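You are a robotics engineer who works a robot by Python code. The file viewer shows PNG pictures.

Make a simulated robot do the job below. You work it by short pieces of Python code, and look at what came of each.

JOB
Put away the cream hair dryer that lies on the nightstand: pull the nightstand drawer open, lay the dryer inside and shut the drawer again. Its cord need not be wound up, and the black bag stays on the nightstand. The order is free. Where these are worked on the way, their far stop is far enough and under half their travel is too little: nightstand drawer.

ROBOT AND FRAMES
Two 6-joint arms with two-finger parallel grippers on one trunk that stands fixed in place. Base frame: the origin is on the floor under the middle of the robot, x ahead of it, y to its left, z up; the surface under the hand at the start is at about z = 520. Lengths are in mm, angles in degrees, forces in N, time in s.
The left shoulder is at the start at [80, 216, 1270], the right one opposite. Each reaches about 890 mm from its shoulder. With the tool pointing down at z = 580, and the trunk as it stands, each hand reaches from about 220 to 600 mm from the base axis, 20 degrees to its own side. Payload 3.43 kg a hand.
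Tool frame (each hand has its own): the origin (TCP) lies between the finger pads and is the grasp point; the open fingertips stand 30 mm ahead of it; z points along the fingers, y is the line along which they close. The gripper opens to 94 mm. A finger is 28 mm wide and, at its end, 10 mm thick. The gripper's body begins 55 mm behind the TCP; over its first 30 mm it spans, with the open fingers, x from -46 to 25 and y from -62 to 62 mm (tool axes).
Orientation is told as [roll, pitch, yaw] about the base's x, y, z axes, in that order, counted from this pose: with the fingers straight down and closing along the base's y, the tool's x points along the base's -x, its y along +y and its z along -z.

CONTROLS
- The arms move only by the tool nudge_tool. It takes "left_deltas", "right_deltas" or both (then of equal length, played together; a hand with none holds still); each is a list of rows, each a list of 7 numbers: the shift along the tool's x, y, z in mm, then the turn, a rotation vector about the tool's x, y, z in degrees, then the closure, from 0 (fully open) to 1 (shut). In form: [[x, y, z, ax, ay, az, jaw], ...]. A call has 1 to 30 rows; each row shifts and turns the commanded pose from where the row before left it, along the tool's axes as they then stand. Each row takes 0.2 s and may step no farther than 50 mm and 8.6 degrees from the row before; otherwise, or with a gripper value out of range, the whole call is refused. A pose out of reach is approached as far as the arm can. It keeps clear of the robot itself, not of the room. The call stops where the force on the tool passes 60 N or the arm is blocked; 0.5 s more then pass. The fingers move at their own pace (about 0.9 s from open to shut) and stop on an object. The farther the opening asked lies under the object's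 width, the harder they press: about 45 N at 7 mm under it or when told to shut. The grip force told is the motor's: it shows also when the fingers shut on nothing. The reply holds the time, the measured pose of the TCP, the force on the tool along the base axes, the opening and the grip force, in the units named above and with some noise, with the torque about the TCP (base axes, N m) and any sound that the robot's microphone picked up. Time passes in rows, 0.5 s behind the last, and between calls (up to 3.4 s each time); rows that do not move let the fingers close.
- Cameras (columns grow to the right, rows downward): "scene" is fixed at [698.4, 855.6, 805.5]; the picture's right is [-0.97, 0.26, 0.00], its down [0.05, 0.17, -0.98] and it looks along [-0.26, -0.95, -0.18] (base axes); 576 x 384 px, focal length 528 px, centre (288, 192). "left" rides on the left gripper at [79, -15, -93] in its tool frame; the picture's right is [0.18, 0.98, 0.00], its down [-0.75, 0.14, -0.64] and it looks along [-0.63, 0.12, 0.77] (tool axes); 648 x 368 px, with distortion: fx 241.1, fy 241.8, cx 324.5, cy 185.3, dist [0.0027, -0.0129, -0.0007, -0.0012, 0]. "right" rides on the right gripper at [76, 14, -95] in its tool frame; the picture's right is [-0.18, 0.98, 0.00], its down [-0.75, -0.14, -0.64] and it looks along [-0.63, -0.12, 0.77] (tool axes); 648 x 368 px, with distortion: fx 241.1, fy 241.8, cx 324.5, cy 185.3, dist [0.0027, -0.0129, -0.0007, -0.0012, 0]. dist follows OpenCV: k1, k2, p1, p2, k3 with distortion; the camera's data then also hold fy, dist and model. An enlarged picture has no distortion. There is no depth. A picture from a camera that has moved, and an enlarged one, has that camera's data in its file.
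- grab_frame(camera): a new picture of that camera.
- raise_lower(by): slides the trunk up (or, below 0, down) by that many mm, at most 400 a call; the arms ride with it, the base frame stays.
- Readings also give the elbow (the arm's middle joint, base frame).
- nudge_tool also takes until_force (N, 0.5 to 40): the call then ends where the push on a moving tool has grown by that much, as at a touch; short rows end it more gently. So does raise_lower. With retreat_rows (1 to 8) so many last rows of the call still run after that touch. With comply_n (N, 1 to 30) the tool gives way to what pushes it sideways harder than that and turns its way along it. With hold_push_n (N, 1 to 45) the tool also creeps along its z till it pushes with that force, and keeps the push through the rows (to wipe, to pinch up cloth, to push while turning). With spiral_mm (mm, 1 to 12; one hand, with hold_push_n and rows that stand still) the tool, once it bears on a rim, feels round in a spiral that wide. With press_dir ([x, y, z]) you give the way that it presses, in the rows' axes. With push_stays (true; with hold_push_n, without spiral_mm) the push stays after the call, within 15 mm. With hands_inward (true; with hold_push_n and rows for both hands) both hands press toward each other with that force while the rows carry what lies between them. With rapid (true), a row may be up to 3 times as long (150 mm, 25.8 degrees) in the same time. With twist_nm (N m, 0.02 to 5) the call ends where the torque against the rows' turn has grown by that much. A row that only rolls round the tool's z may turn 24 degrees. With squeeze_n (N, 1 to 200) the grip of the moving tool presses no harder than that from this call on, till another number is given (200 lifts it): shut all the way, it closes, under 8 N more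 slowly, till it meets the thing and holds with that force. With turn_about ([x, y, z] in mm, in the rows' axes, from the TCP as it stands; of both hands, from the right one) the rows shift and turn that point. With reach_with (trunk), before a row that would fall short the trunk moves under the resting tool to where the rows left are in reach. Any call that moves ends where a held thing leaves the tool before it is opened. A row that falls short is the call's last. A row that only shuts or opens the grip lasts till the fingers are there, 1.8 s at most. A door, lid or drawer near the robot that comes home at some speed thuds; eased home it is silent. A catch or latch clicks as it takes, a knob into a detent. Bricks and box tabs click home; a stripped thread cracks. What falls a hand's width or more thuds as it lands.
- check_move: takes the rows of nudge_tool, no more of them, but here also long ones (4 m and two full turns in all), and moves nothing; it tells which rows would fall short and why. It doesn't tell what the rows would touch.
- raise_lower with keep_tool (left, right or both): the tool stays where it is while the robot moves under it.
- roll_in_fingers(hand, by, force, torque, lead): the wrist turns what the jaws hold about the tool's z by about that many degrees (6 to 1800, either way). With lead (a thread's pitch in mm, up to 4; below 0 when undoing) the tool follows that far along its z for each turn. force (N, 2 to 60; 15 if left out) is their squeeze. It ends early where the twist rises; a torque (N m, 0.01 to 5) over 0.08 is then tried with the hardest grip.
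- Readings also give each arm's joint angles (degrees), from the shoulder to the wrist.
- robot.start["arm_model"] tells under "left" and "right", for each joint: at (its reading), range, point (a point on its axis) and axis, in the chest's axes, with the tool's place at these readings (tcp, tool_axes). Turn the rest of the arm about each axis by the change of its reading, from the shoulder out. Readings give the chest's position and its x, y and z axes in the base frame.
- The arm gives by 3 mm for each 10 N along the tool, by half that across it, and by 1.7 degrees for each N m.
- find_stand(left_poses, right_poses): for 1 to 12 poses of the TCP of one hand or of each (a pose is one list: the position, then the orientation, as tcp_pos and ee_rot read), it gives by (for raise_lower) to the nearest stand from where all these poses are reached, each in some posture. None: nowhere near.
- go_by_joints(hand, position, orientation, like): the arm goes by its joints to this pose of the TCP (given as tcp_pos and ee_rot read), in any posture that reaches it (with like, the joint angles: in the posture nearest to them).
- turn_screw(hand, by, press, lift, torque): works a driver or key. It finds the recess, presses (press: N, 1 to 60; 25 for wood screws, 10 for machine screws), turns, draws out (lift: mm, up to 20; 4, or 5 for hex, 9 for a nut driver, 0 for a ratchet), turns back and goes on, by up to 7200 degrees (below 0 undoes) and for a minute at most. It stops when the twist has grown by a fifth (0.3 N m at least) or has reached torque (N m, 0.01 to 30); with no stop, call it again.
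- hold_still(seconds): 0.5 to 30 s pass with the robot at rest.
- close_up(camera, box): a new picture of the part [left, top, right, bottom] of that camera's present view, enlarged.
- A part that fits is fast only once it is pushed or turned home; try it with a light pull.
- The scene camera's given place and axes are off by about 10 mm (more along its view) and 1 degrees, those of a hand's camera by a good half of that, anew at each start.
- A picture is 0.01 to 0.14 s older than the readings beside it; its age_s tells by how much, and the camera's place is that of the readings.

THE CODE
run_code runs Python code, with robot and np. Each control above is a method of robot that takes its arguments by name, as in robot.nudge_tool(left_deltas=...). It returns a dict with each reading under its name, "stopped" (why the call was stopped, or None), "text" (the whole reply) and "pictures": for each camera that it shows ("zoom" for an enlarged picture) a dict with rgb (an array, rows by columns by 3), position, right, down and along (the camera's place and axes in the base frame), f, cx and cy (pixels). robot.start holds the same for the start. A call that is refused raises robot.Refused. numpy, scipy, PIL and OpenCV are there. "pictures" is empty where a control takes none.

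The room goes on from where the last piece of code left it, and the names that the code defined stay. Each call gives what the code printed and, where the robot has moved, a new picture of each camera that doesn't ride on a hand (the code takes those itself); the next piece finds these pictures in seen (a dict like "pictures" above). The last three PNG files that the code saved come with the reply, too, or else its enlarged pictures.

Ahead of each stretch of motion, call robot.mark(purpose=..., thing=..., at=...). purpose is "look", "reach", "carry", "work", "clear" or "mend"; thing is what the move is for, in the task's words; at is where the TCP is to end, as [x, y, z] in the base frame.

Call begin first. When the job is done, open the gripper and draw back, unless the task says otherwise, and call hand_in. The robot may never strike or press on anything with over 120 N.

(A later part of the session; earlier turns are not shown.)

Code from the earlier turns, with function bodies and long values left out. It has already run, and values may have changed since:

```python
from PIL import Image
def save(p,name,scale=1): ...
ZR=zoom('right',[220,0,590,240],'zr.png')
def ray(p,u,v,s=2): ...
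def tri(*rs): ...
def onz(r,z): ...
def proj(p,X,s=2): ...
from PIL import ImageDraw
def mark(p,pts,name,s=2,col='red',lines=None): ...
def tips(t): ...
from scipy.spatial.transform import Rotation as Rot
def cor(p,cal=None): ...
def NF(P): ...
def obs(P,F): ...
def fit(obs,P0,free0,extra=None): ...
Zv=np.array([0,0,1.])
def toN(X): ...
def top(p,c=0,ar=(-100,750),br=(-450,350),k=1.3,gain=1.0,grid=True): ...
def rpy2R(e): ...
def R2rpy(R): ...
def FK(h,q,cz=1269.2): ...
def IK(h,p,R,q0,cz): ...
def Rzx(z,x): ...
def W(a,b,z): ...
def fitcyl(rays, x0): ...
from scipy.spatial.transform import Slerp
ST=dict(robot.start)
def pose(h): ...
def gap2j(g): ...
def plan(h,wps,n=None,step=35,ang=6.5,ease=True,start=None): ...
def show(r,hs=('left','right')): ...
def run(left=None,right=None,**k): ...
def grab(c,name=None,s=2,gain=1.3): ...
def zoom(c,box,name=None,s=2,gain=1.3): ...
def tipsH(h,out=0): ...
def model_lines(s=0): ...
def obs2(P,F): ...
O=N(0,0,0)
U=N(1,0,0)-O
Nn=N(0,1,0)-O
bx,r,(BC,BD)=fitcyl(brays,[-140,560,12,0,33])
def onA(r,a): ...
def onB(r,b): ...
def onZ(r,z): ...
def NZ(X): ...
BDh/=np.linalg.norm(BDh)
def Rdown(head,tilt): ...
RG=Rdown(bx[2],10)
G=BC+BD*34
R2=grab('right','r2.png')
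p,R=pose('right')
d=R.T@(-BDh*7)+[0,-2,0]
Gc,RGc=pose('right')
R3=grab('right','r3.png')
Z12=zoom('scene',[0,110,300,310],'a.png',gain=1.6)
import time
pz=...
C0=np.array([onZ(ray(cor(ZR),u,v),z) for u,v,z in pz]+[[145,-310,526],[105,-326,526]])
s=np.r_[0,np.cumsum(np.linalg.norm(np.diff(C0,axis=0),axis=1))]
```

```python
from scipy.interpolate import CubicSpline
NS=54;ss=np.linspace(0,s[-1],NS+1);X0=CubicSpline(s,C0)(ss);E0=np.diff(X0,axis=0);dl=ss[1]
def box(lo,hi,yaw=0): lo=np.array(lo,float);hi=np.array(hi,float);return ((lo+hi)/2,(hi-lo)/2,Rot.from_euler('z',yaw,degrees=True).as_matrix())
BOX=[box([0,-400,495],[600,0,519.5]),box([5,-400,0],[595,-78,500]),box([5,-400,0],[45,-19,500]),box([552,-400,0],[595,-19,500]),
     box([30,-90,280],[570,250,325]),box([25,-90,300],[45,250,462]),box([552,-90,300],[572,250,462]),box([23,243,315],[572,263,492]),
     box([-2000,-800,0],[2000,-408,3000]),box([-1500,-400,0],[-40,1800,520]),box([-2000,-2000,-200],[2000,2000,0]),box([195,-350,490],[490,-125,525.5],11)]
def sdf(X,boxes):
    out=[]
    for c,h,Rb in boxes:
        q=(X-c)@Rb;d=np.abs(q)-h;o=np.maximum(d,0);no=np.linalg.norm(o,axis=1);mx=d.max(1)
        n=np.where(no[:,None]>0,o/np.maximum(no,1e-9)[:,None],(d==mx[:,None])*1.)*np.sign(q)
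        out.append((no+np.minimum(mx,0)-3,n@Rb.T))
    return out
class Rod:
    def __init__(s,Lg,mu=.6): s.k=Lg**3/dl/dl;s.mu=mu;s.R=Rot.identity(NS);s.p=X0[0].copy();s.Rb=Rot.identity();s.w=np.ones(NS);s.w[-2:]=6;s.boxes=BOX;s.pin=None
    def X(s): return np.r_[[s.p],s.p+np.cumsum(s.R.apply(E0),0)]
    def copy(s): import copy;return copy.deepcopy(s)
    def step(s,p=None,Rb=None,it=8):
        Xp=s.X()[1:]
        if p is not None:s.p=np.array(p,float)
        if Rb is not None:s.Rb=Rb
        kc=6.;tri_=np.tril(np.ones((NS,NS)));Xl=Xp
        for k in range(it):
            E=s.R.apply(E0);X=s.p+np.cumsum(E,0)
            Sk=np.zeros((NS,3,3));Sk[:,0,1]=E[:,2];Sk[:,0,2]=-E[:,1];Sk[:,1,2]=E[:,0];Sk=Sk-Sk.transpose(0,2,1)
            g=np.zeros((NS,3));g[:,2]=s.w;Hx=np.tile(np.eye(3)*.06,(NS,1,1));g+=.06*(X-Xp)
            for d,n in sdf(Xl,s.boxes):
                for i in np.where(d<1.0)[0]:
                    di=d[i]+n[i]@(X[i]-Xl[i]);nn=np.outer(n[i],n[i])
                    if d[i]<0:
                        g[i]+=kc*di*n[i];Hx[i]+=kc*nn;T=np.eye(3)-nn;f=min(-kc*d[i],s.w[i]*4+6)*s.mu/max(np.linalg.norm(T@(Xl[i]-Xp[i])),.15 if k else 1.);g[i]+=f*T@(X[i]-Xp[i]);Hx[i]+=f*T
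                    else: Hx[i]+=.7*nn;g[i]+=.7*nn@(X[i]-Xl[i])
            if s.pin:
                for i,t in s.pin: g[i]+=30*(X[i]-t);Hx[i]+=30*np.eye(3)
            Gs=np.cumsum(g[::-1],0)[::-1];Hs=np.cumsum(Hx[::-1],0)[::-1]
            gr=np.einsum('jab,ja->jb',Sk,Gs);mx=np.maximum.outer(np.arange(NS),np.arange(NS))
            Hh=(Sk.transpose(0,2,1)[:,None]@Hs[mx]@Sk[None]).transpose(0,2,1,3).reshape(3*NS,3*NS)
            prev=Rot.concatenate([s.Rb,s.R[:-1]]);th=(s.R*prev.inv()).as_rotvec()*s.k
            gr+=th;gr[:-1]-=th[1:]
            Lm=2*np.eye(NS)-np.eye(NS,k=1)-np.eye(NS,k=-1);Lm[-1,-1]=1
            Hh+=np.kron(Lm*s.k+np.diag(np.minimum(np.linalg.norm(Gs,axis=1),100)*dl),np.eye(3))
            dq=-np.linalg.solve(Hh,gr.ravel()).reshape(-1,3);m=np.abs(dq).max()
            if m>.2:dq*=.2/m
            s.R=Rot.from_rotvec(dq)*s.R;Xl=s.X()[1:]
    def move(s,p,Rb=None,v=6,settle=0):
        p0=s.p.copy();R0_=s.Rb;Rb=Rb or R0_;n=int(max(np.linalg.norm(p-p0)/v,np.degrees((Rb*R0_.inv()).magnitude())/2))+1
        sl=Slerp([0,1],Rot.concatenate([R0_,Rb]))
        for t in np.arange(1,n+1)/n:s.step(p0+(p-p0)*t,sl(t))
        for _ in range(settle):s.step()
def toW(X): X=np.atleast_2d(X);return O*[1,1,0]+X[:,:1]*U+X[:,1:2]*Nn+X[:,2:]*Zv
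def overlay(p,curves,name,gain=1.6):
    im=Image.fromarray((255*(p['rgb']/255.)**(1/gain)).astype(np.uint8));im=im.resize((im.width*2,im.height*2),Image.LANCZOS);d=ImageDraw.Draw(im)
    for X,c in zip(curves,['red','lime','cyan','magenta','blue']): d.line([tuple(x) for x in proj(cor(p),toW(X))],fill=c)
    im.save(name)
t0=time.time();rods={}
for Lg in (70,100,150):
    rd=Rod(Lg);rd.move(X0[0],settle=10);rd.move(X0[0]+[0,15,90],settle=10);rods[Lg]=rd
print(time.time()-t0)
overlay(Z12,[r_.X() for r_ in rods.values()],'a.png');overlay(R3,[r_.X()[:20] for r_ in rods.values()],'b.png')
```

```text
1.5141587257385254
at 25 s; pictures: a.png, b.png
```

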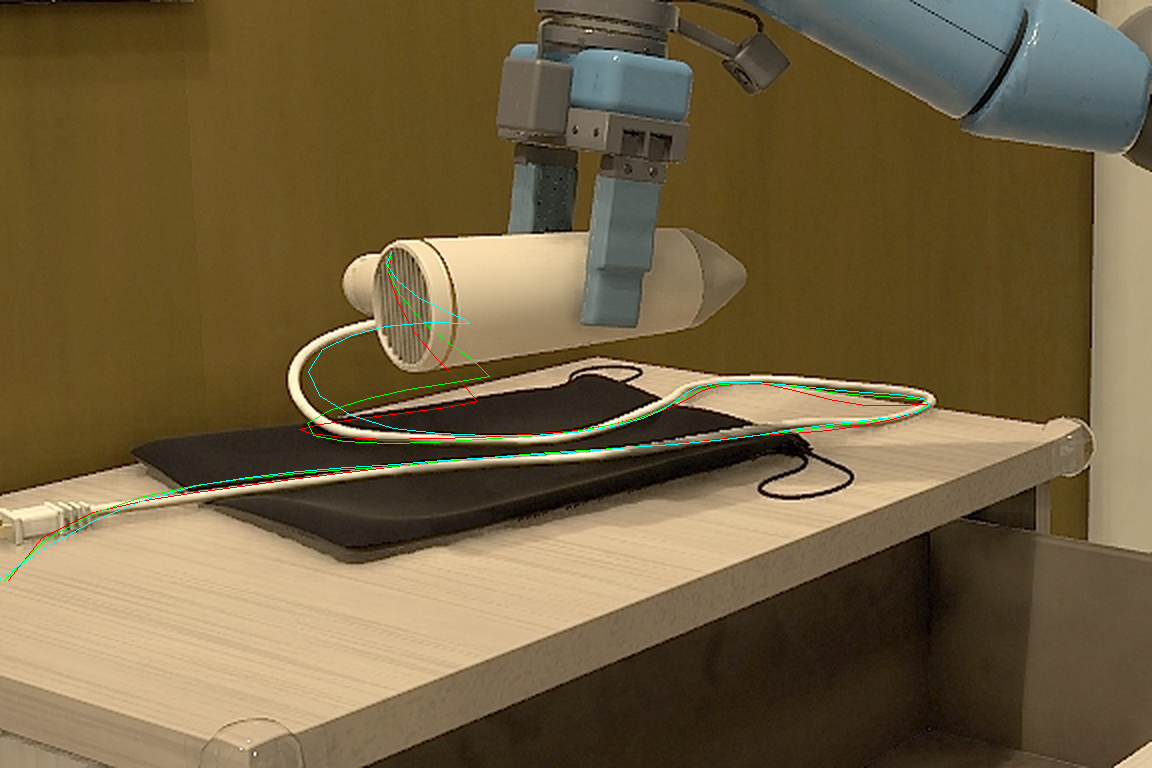

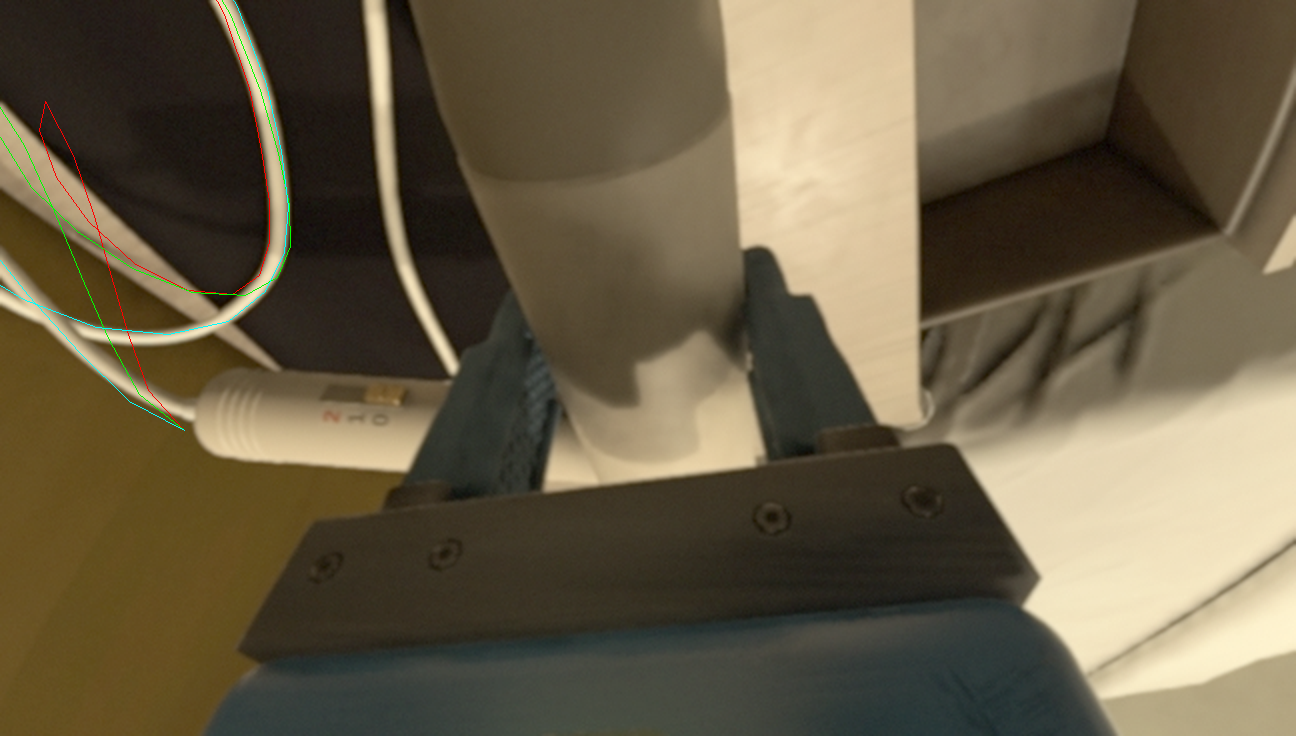

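```python
MX=np.maximum.outer(np.arange(NS),np.arange(NS));Lm=2*np.eye(NS)-np.eye(NS,k=1)-np.eye(NS,k=-1);Lm[-1,-1]=1;I3=np.eye(3)
def step(s,p=None,Rb=None,it=12):
    Xp=s.X()[1:]
    if p is not None:s.p=np.array(p,float)
    if Rb is not None:s.Rb=Rb
    kc=5.;Xl=Xp
    for k in range(it):
        E=s.R.apply(E0);X=s.p+np.cumsum(E,0)
        Sk=np.zeros((NS,3,3));Sk[:,0,1]=E[:,2];Sk[:,0,2]=-E[:,1];Sk[:,1,2]=E[:,0];Sk=Sk-Sk.transpose(0,2,1)
        g=np.zeros((NS,3));g[:,2]=s.w;Hx=I3*.25*s.w[:,None,None];g+=.25*s.w[:,None]*(X-Xl)
        for d,n in sdf(Xl,s.boxes):
            i=np.where(d<3)[0]
            if not len(i): continue
            n=n[i];d=d[i];nn=n[:,:,None]*n[:,None,:];T=I3-nn
            fn=kc*.5*np.logaddexp(0,-d/.5);kk=kc*np.maximum(1/(1+np.exp(d/.5)),.3)
            g[i]+=(-fn+kk*((X[i]-Xl[i])*n).sum(1))[:,None]*n;Hx[i]+=kk[:,None,None]*nn
            f=np.minimum(fn,s.w[i]*3+10)*s.mu/np.maximum(np.linalg.norm(np.einsum('iab,ib->ia',T,Xl[i]-Xp[i]),axis=1),.1 if k else 1.)
            g[i]+=f[:,None]*np.einsum('iab,ib->ia',T,X[i]-Xp[i]);Hx[i]+=f[:,None,None]*T
        if s.pin:
            for i,t in s.pin: g[i]+=30*(X[i]-t);Hx[i]+=30*I3
        Gs=np.cumsum(g[::-1],0)[::-1];Hs=np.cumsum(Hx[::-1],0)[::-1];gr=np.einsum('jab,ja->jb',Sk,Gs)
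        Hh=(Sk.transpose(0,2,1)[:,None]@Hs[MX]@Sk[None]).transpose(0,2,1,3).reshape(3*NS,3*NS)
        prev=Rot.concatenate([s.Rb,s.R[:-1]]);th=(s.R*prev.inv()).as_rotvec()*s.k
        gr+=th;gr[:-1]-=th[1:]
        Hh+=np.kron(Lm*s.k+np.diag(np.minimum(np.linalg.norm(Gs,axis=1),100)*dl),I3)
        dq=-np.linalg.solve(Hh,gr.ravel()).reshape(-1,3);m=np.abs(dq).max()
        if m>.2:dq*=.2/m
        s.R=Rot.from_rotvec(dq)*s.R;Xl=s.X()[1:]
Rod.step=step
def plot(rows,name,k=.36):
    w,h=int(800*k),int(800*k);hz=int(600*k);nc=max(len(r) for r in rows)
    im=Image.new('RGB',(w*nc,(h+hz)*len(rows)),'white');d=ImageDraw.Draw(im)
    for j,row in enumerate(rows):
        for i,Xs in enumerate(row):
            f=lambda a,b:(i*w+(a+100)*k,j*(h+hz)+(b+420)*k);f2=lambda b,z:(i*w+(b+420)*k,j*(h+hz)+h+hz-(z-300)*k)
            d.rectangle([f(0,-400),f(600,0)],outline='gray');d.rectangle([f(45,-78),f(552,243)],outline='brown');d.polygon([f(175,-160),f(465,-100),f(512,-320),f(220,-380)],outline='black')
            d.rectangle([f2(-400,520),f2(0,495)],outline='gray');d.rectangle([f2(-78,462),f2(243,325)],outline='brown')
            for X,c in zip(Xs,['red','green','blue','orange']):
                d.line([f(*x[:2]) for x in X],fill=c);d.line([f2(*x[1:]) for x in X],fill=c);d.line([f(*x[:2]) for x in X[-3:]],fill=c,width=4);d.line([f2(*x[1:]) for x in X[-3:]],fill=c,width=4)
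                for q in (10,20,30,40): x,y=f(*X[q,:2]);d.ellipse([x-2,y-2,x+2,y+2],fill=c)
    im.save(name)
GN=NZ(Gc);offc=X0[0]-GN
base=[]
for Lg,mu in ((130,.8),(150,.5),(175,.4)):
    rd=Rod(Lg,mu);rd.move(X0[0],settle=5);rd.move(X0[0]+[0,15,90],settle=5);base.append(rd)
def simpath(rods,wps):
    rods=[r_.copy() for r_ in rods];row=[]
    for a,b,z,yaw in wps:
        Rb=Rot.from_euler('z',yaw,degrees=True)
        for rd in rods: rd.move(np.array([a,b,z])+Rb.apply(offc),Rb,settle=4)
        row.append([rd.X() for rd in rods])
    return rods,row
t0=time.time()
rA,rowA=simpath(base,[(240,50,650,0),(190,205,640,0),(190,205,500,0),(190,205,370,0)])
rB,rowB=simpath(base,[(200,50,650,20),(130,180,640,50),(130,180,500,50),(130,180,370,50)])
print(time.time()-t0);plot([rowA,rowB],'a.png')
```

```text
9.857282876968384
at 25 s; pictures: a.png
```

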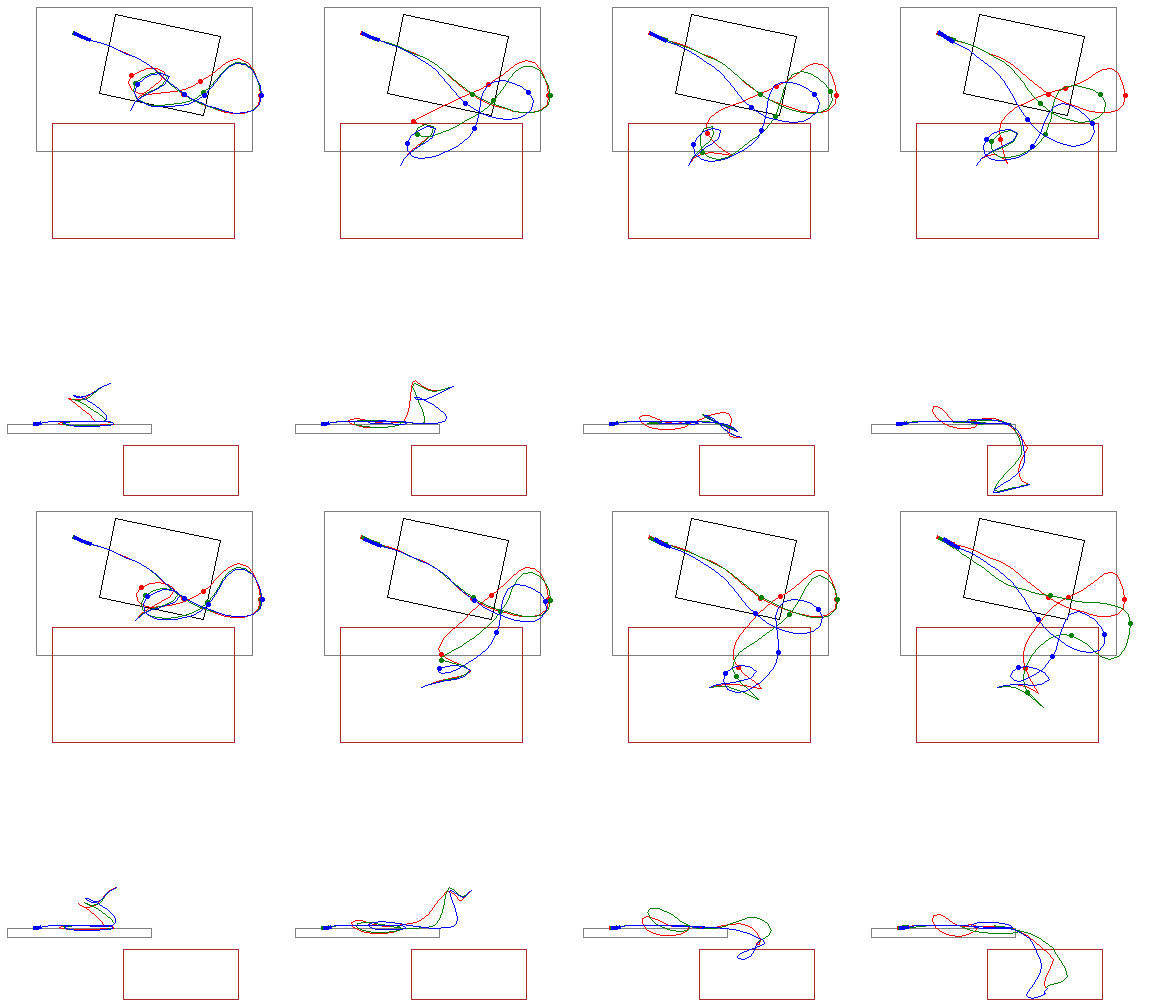

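```python
t0=time.time()
rC,rowC=simpath(base,[(300,100,1100,0),(250,220,1450,0),(200,205,900,0),(190,205,370,0)])
def simgrab(rods,i,wps,release=True):
    rods=[r_.copy() for r_ in rods];row=[];st=[]
    for rd in rods: X=rd.X();st.append([(X[i]+X[i+1])/2,(X[i+1]-X[i])/2,Rot.identity()])
    for w in wps:
        a,b,z,yaw=w[:4];Rb=Rot.from_euler('z',yaw,degrees=True) if np.isscalar(yaw) else yaw
        for rd,t in zip(rods,st):
            p=np.array([t[0][0] if a is None else a,t[0][1] if b is None else b,z],float);n=int(max(np.linalg.norm(p-t[0])/6,np.degrees((Rb*t[2].inv()).magnitude())/2))+1;sl=Slerp([0,1],Rot.concatenate([t[2],Rb]))
            for u in list(np.arange(1,n+1)/n)+[1]*4:
                c=t[0]+(p-t[0])*u;e=sl(u).apply(t[1]);rd.pin=[(i-1,c-e),(i,c+e)];rd.step()
            t[0]=p;t[2]=Rb
        row.append([rd.X() for rd in rods])
    if release:
        for rd in rods:
            rd.pin=None
            for _ in range(25): rd.step()
        row.append([rd.X() for rd in rods])
    return rods,row
rD,rowD=simgrab(rA,45,[(None,None,720,0),(270,110,720,0),(270,110,420,0)])
print(time.time()-t0);plot([rowC,rowD],'a.png')
```

```text
22.33928155899048
at 25 s; pictures: a.png
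```

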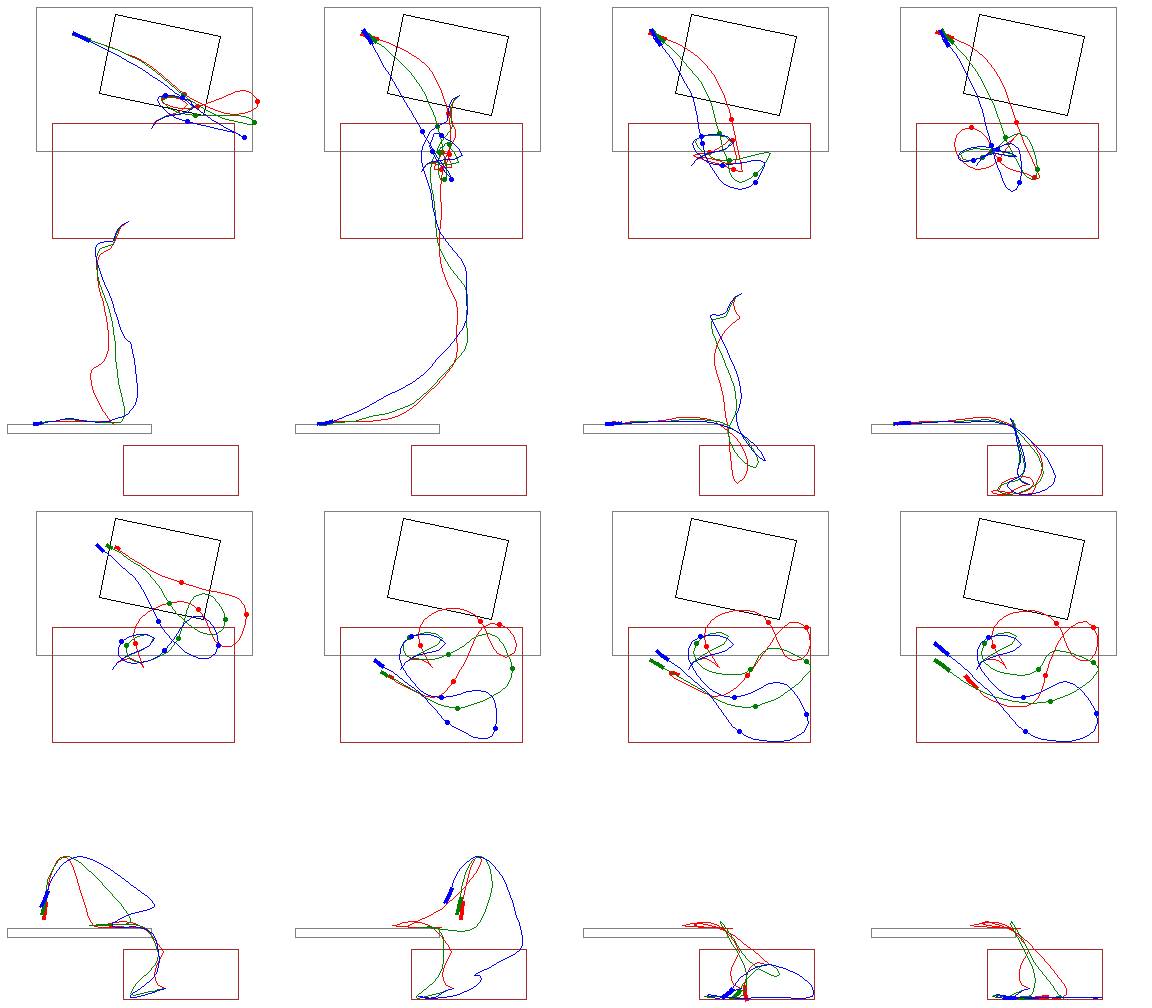

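```python
def dryerboxes(a,b,yaw):
    Rz=Rot.from_euler('z',yaw,degrees=True);c1=np.array([a,b,352])+Rz.apply([-10,-2,0]);c2=np.array([a,b,343])+Rz.apply([-15,-98,0])
    return [box(c1-[95,24,30],c1+[95,24,30],13+yaw),box(c2-[72,16,20],c2+[72,16,20],-60+yaw)]
t0=time.time();rowsP=[];RES={}
for name,wps in dict(y0=[(240,50,650,0),(190,190,640,-5),(190,190,470,-5),(190,160,368,-5)],y55=[(240,50,650,30),(160,135,640,55),(160,135,470,55),(160,100,368,55)]).items():
    r1,row1=simpath(base,wps)
    for rd in r1: rd.boxes=BOX+dryerboxes(wps[-1][0],wps[-1][1],wps[-1][3])
    r2,row2=simgrab(r1,45,[(None,None,700,0),(220,250,730,-15),(250,150,440,-15)])
    rowsP.append([row1[-1]]+row2[1:]);RES[name]=r1
print(time.time()-t0);plot(rowsP,'a.png')
```

```text
28.42368197441101
at 25 s; pictures: a.png
```

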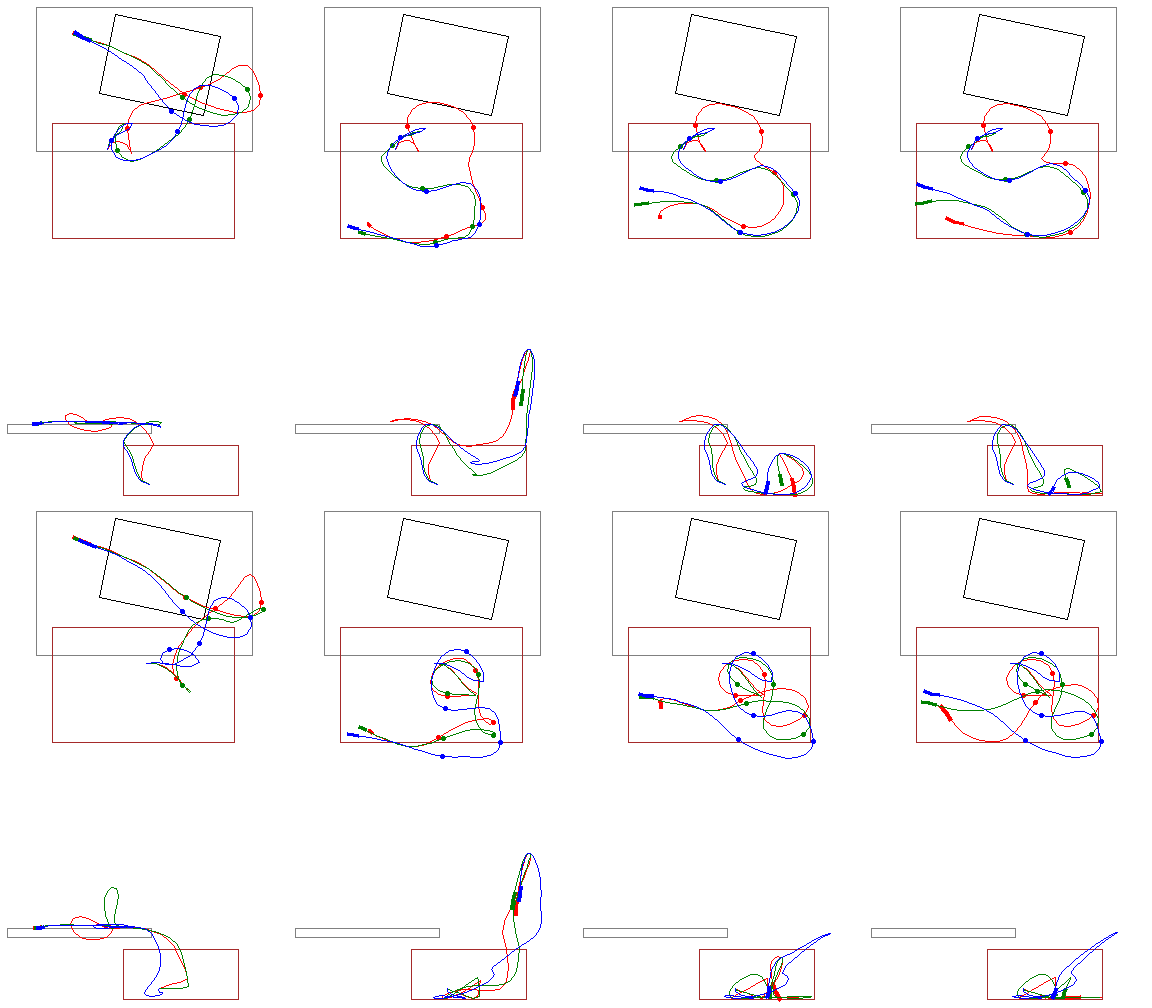

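```python
def Ryaw(R,yaw):
    # yaw counted from U toward Nn
    return Rot.from_rotvec(np.cross(U,Nn)*np.radians(yaw)).as_matrix()@R
RP=Ryaw(RGc,55)
rows=plan('right',[(W(240,30,645),Ryaw(RGc,25),1),(W(160,135,625),Ryaw(RGc,52),1),(W(150,135,575),RP,1)],step=20,ang=4.5)
ck=robot.check_move(right_deltas=rows)['text'];print(len(rows),ck)
print(IK('right',W(150,100,367),RP,ST['right_joint angles'],970))
if ck.startswith('every'):
    robot.mark(purpose='carry',thing='cream hair dryer',at=[float(x) for x in W(150,100,368)])
    r=run(right=rows)
    R4=grab('right','r3.png');Z15=zoom('scene',[0,110,410,384],'a.png',gain=1.6)
```

```text
19 every row is in reach
(array([-29.7,  49.5,   0. ,  12.5,  -9.6, -50.7,  57.3]), np.float64(33.0809689130179))
t 28.9 stopped None chest 970.2 {"right joints allow a turn about the tool's z of": [110.0, -220.0]}
  right [611.6, 95.1, 574.9] N [151.1 134. ] [-0.1, -10.1, -22.4] F [0.5, 0.3, -4.0] T [0.12, 0.06, 0.02] gap 57.3 43.6 [-33.1, 44.0, 0.0, 60.2, -8.4, -98.4, 53.8]
at 29 s; pictures: scene, r3.png, a.png
```

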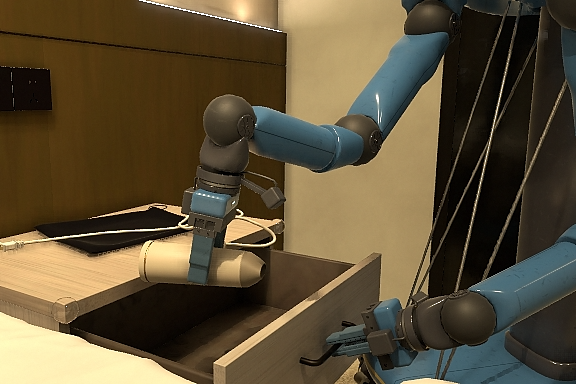

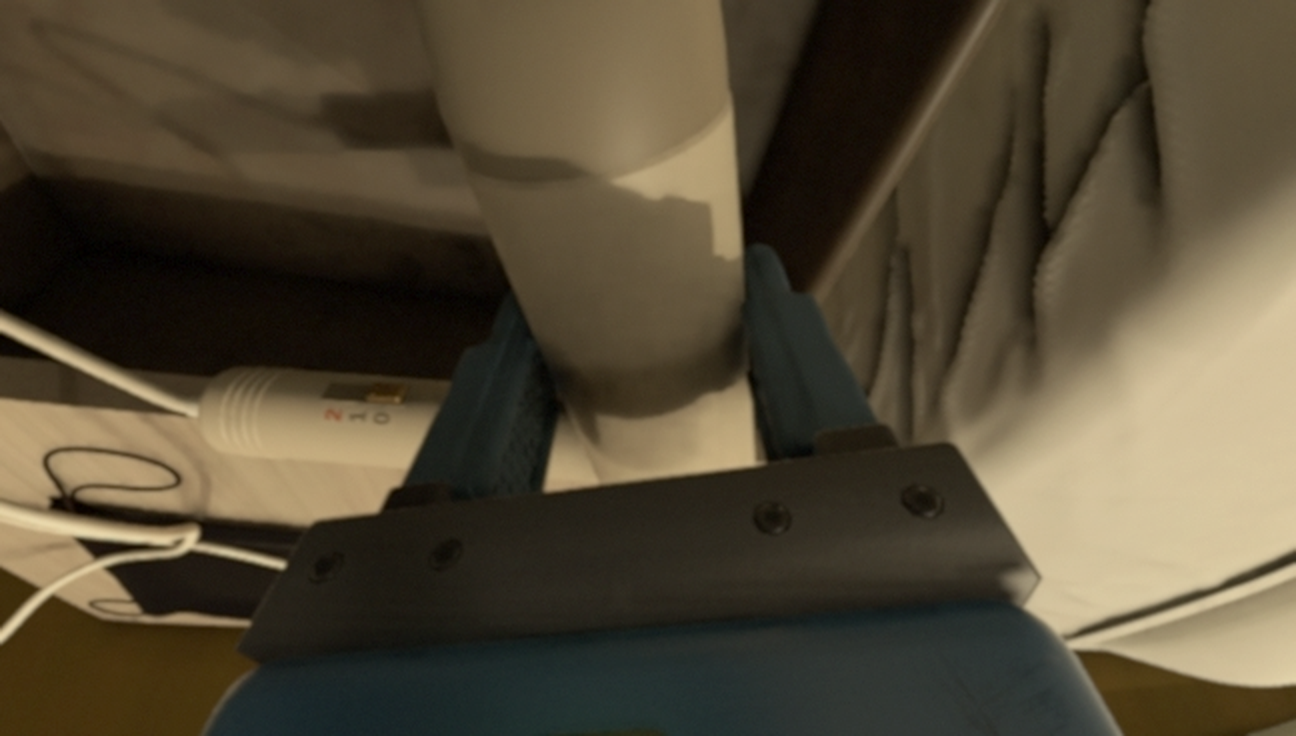

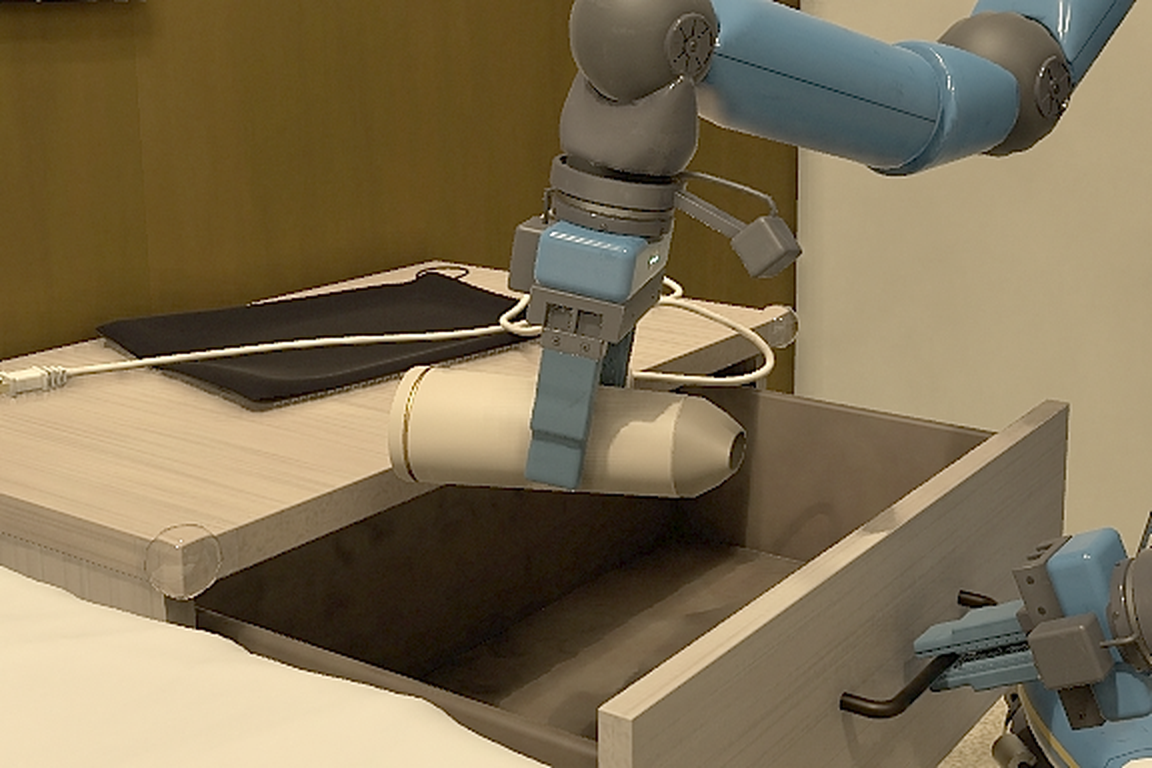

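```python
p,R=pose('right');c=cor(Z15)
def ontool(r,y): o,d=r;n=R[:,1];X=o+d*((y-(o-p)@n)/(d@n));return R.T@(X-p),NZ(X)
print('rear',ontool(ray(c,392,425),25),ontool(ray(c,405,480),0),'\nnozzle',ontool(ray(c,728,458),24),ontool(ray(c,746,445),-24),'\ncam',ontool(ray(c,802,252),0),ontool(ray(c,763,279),28))
for cz in (970,910,900,880):
    print(cz,IK('right',W(155,98,360),RP,ST['right_joint angles'],cz))
print(robot.find_stand(left_poses=[list(ST['left_tcp_pos'])+list(ST['left_ee_rot'])],right_poses=[[*map(float,W(155,98,358)),*map(float,R2rpy(RP))]]))
```

```text
rear (array([-93.8,  25. ,  23. ]), array([ 91.2,  54.5, 568.6])) (array([-91.1,   0. ,  63. ]), array([112.7,  40.9, 528.9])) 
nozzle (array([85.2, 24. , -0.8]), array([161.1, 220.8, 560.7])) (array([ 88.2, -24. ,   7.6]), array([206.1, 203.8, 552. ])) 
cam (array([ 100. ,    0. , -110.3]), array([196.1, 242.9, 666. ])) (array([ 85.9,  28. , -98.7]), array([164.1, 238.8, 657. ]))
970 (array([-29.4,  48.8,   0. ,  12.5,  -9.6, -50. ,  57.1]), np.float64(33.49134865039987))
910 (array([-29.6,  53.8,   0. ,  12.5,  -9.3, -59. ,  56.4]), np.float64(7.556717491445707))
900 (array([-29.6,  54.6,   0. ,  12.5,  -9.2, -60.6,  56.3]), np.float64(3.696146368296529))
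880 (array([-29.7,  49.8,   0. ,  26.1,  -8.6, -70. ,  54.8]), np.float64(3.8085465847224566e-13))
{'stopped': None, 'text': 'by: -200.0', 'by': -200.0, 'pictures': {}}
at 29 s; pictures: scene
```

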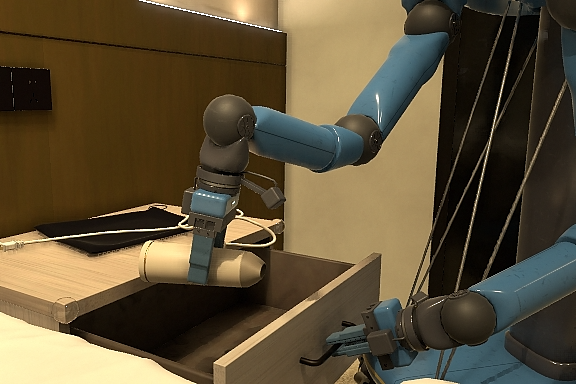

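```python
robot.mark(purpose='carry',thing='cream hair dryer',at=[float(x) for x in W(158,105,368)])
r=show(robot.raise_lower(by=-115,keep_tool='left'))
Z16=zoom('scene',[0,110,410,384],'b.png',gain=1.6)
rows=plan('right',[(W(156,108,430),RP,1),(W(158,105,385),RP,1)],step=16)
ck=robot.check_move(right_deltas=rows+[[*map(float,RP.T@(-Zv*30)),0,0,0,1]])['text'];print(ck)
if ck.startswith('every') and not r['stopped'] and np.linalg.norm(ST['right_contact_force'])<7:
    r=run(right=rows)
R5=grab('right','r3.png');Z17=zoom('scene',[0,110,410,384],'a.png',gain=1.6)
```

```text
t 31.4 stopped None chest 855.1 {}
  left [386.2, 108.6, 417.3] N [300.8 303.1] [-65.2, 0.2, 45.1] F [2.9, -1.0, 4.5] T [-0.01, 0.02, 0.15] gap 9.6 45.5 [8.0, -29.1, 0.0, 122.6, 58.2, -58.6, 21.2]
  right [612.5, 97.0, 462.0] N [149.2 134.7] [-0.4, -10.3, -22.8] F [0.2, 0.5, -4.0] T [0.1, 0.05, 0.03] gap 57.2 42.9 [-33.2, 44.5, 0.0, 59.5, -8.8, -98.5, 54.3]
every row is in reach
t 33.5 stopped None chest 855.0 {"right joints allow a turn about the tool's z of": [120.0, -220.0]}
  right [627.3, 68.7, 383.0] N [158.8 104.2] [-0.1, -10.1, -22.8] F [0.3, -0.6, -2.9] T [0.06, 0.1, 0.01] gap 57.2 42.8 [-30.1, 43.7, 0.0, 47.0, -8.1, -84.6, 53.3]
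at 34 s; pictures: scene, b.png, r3.png, a.png
```

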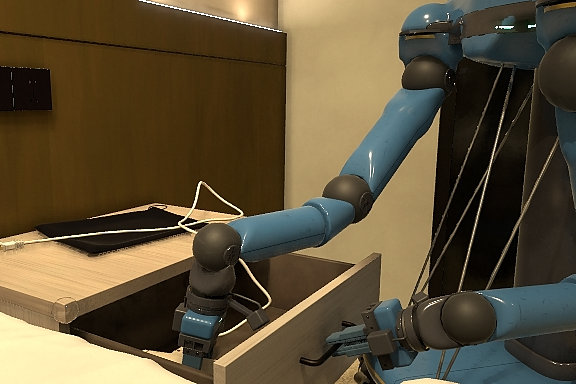

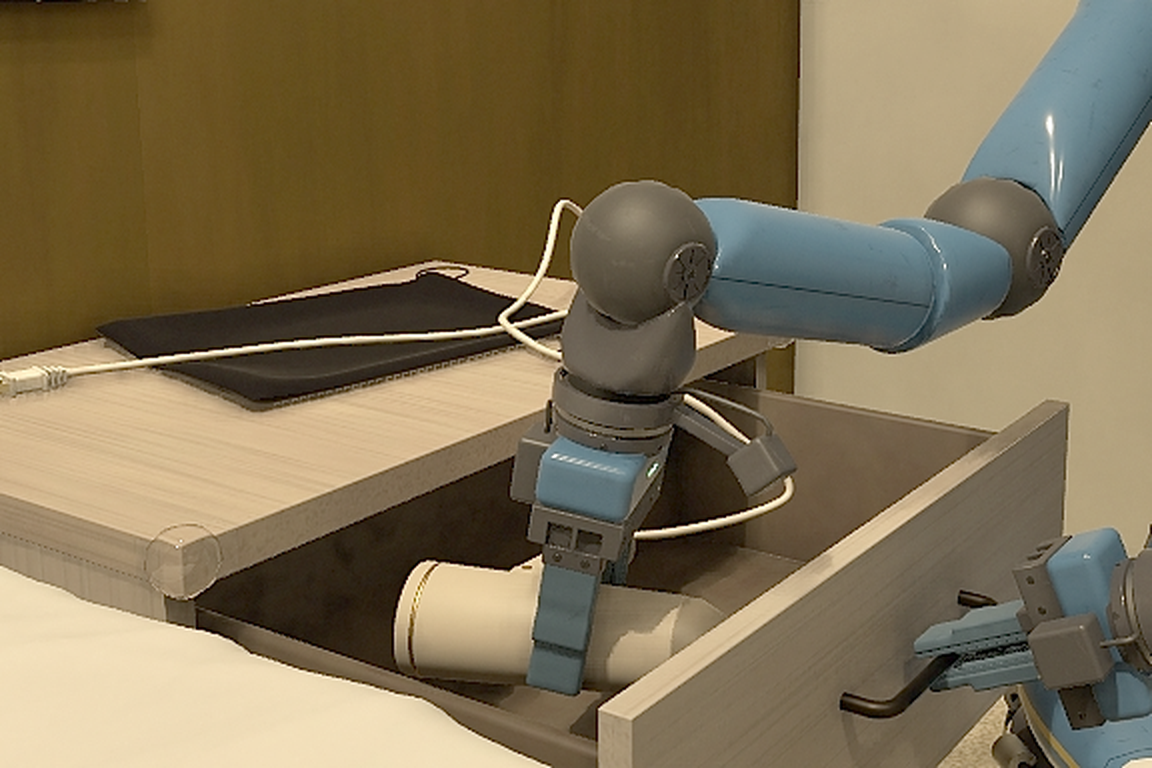

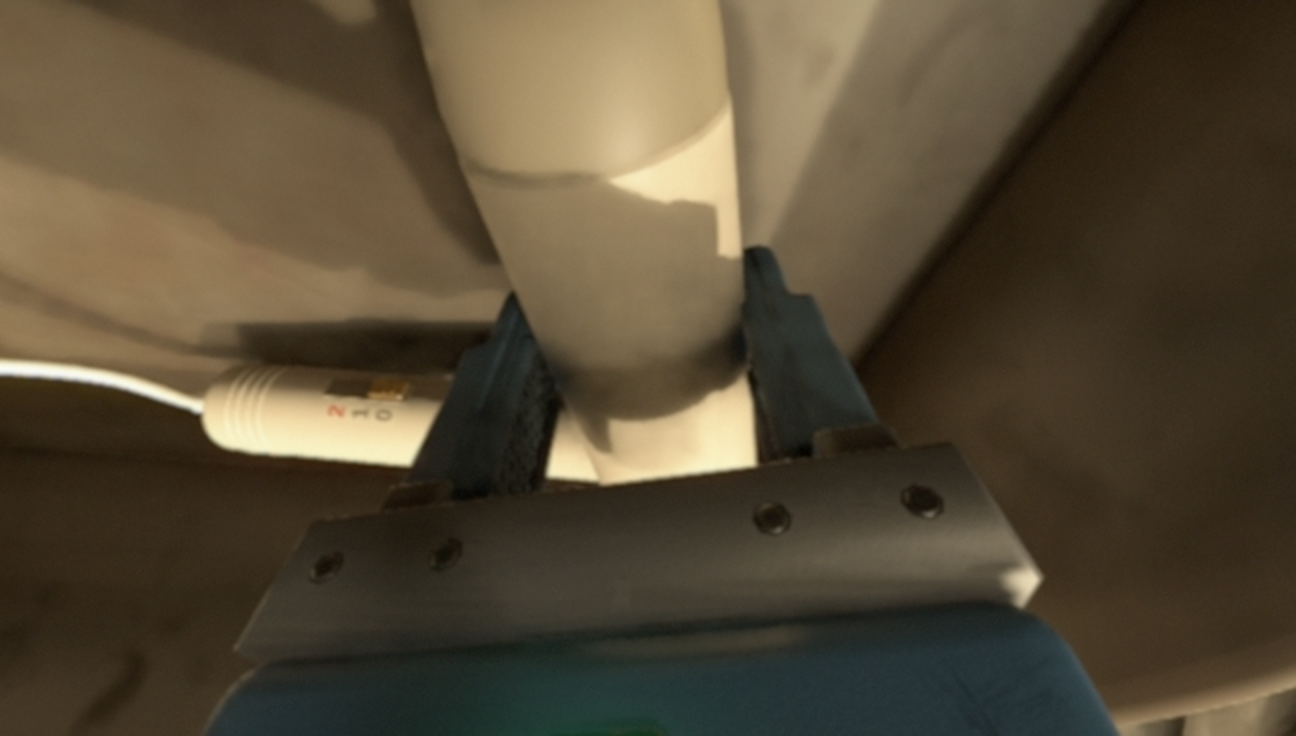

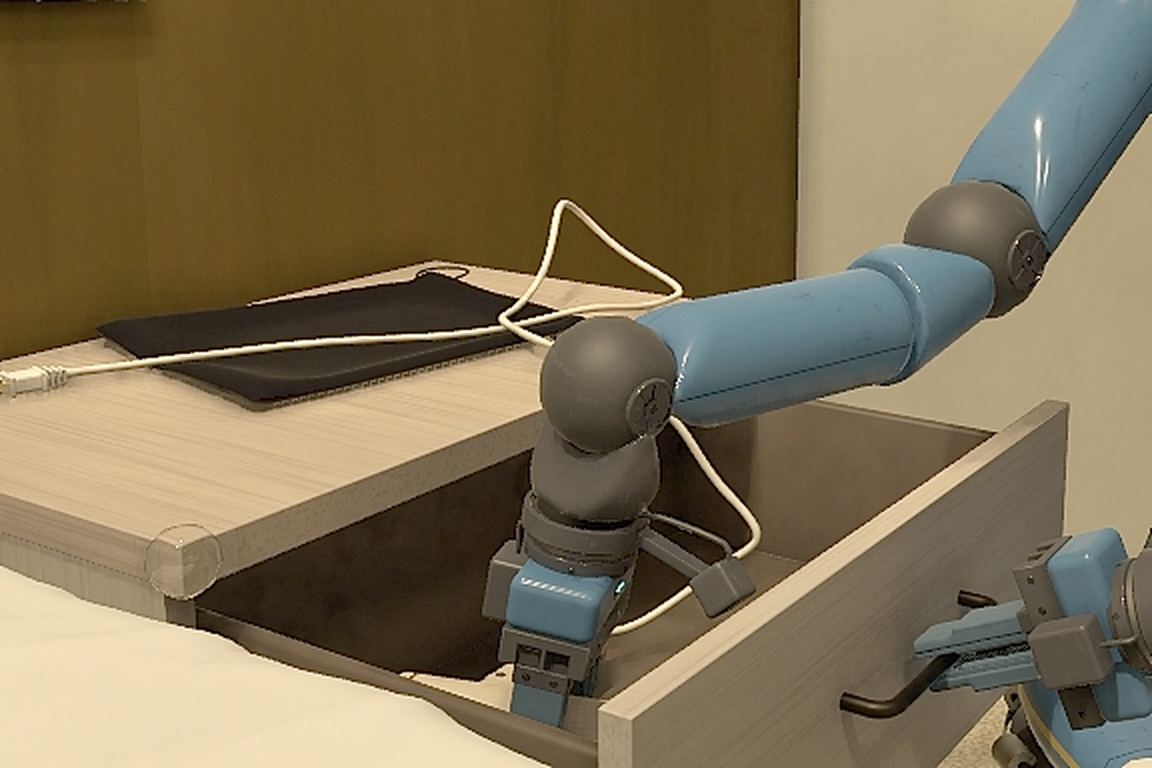

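```python
p,R=pose('right')
r=run(right=[[*map(float,R.T@(-Zv*4)),0,0,0,1.]]*9,until_force=3.5)
R6=grab('right','r3.png')
Z18=zoom('scene',[140,160,290,260],'a.png',gain=1.8)
```

```text
t 34.7 stopped stopped in row 3 (right hand): the force on the tool changed by as much as was asked; the commanded pose now lies on the row's line, as far along as the tool got chest 855.0 {"right joints allow a turn about the tool's z of": [120.0, -220.0], 'stopped in row 3 (right hand)': "the force on the tool changed by as much as was asked; the commanded pose now lies on the row's line, as far along as the tool got"}
  right [627.1, 68.9, 377.0] N [158.8 104.5] [0.0, -10.1, -22.8] F [-0.6, -0.2, -4.5] T [0.09, 0.09, 0.02] gap 57.2 42.4 [-30.1, 43.6, 0.0, 46.0, -8.1, -83.6, 53.4]
at 35 s; pictures: scene, r3.png, a.png
```

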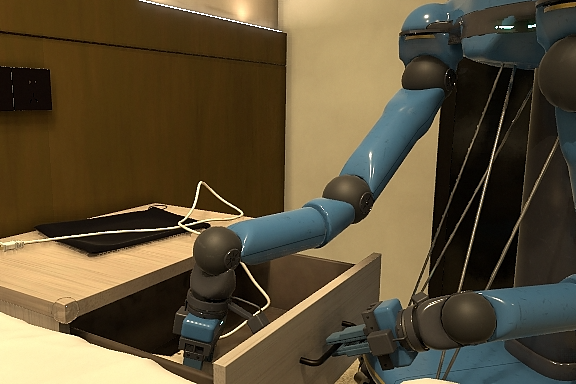

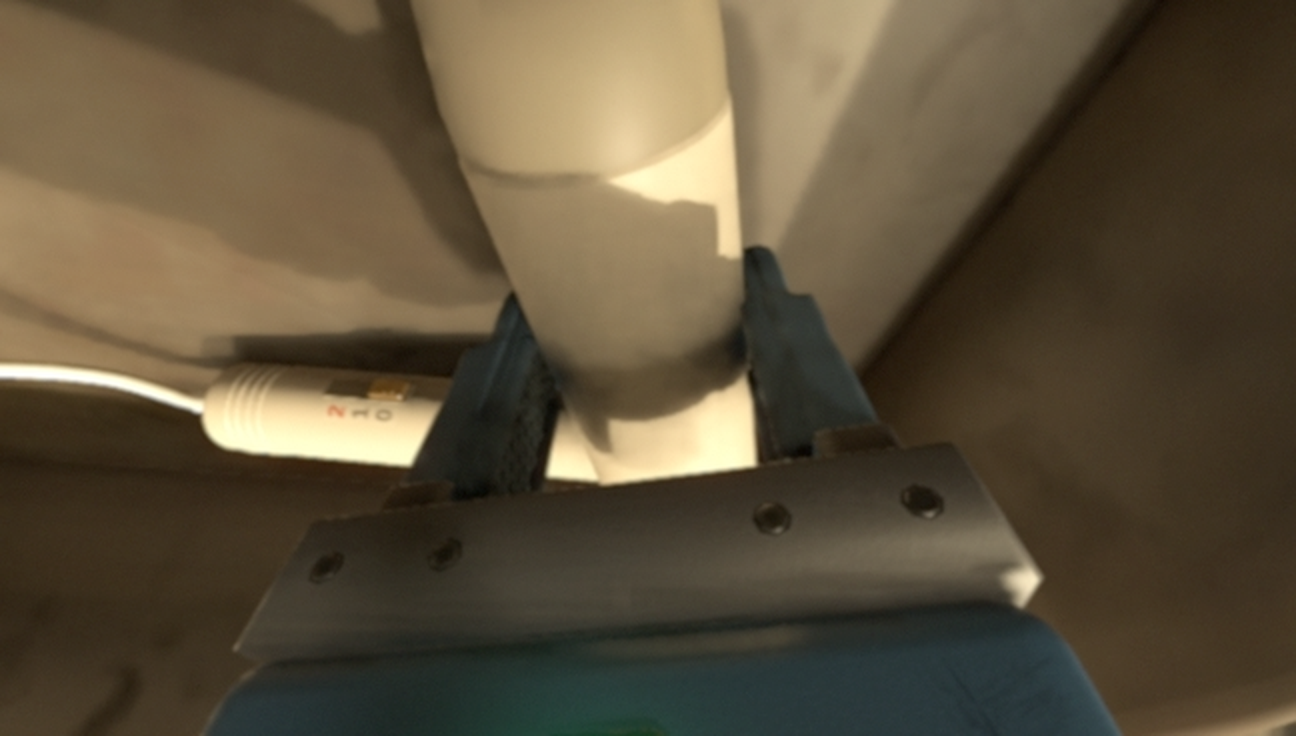

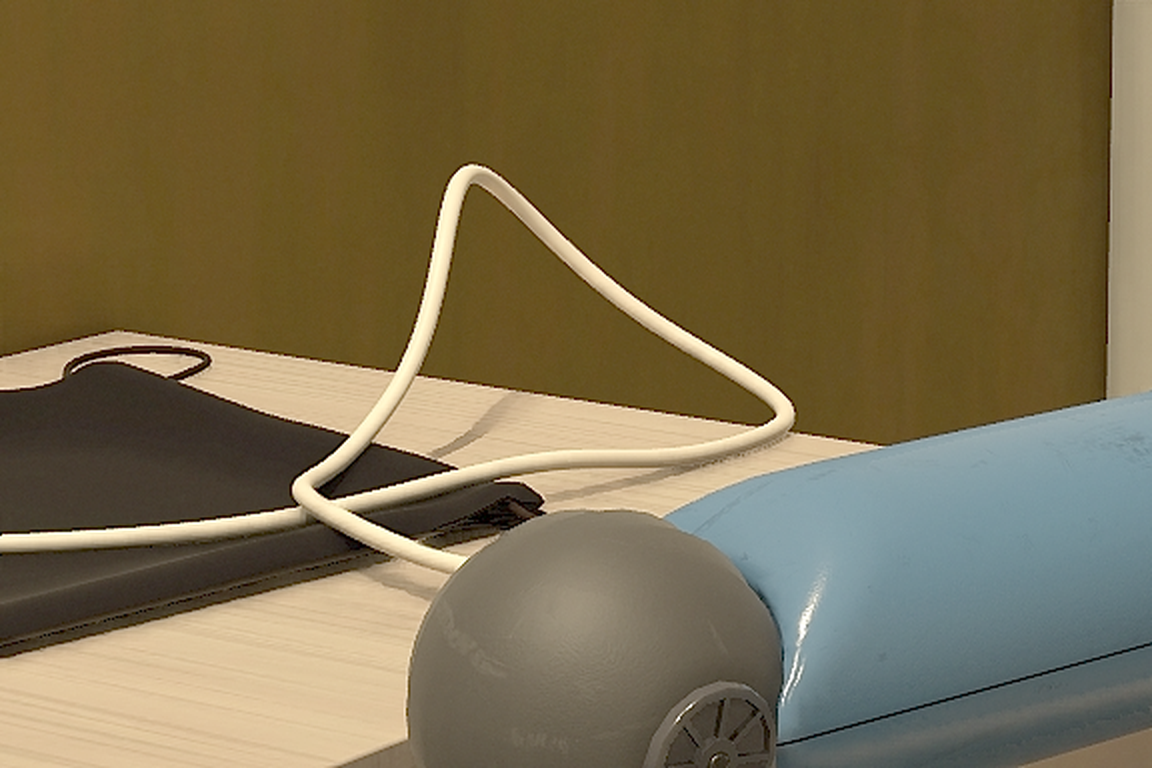

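```python
def plane_ab(p,uv):
    o,d=ray(cor(p),*uv);o=NZ(o);d=np.array([d@U,d@Nn,d[2]]);return o,d
A=[];b=[]
for p_,uv in ((R6,(1150,8)),(R6,(866,368)),(R3,(1110,142)),(R3,(922,205)),(R2,(1198,193)),(R2,(1067,235)),(R4,(820,5)),(R4,(747,200))):
    o,d=plane_ab(p_,uv);n=np.array([d[2],-d[0]]);n/=np.linalg.norm(n);A.append(n);b.append(n@o[[0,2]])
x=np.linalg.lstsq(np.array(A),np.array(b),rcond=None)[0];print('left wall a, floor z',x,np.array(A)@x-b)
print(onZ(ray(cor(R3),1110,142),x[1]),onZ(ray(cor(R2),1198,193),x[1]))
```

```text
left wall a, floor z [ 48.8 324.7] [ 0.9  1.1 -2.6  0.1  0.1 -0.   0.7 -0.3]
[ 45.5 230.9 324.7] [ 48.9 232.3 324.7]
at 35 s; pictures: none, as the robot has not moved
```

```python
p,R=pose('right')
r=run(right=[[*map(float,R.T@(-Zv*2.5)),0,0,0,1.]]*6,until_force=7)
R7=grab('right','r3.png')
```

```text
t 36.3 stopped stopped in row 5 (right hand): the force on the tool changed by as much as was asked; the commanded pose now lies on the row's line, as far along as the tool got chest 855.0 {"right joints allow a turn about the tool's z of": [110.0, -220.0], 'stopped in row 5 (right hand)': "the force on the tool changed by as much as was asked; the commanded pose now lies on the row's line, as far along as the tool got"}
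  right [627.4, 67.2, 371.3] N [159.7 103.1] [-0.8, -10.2, -22.8] F [0.4, -0.5, -2.5] T [-0.16, 0.16, 0.05] gap 57.2 42.3 [-30.2, 44.3, 0.0, 43.6, -8.6, -82.4, 53.6]
at 36 s; pictures: scene, r3.png
```

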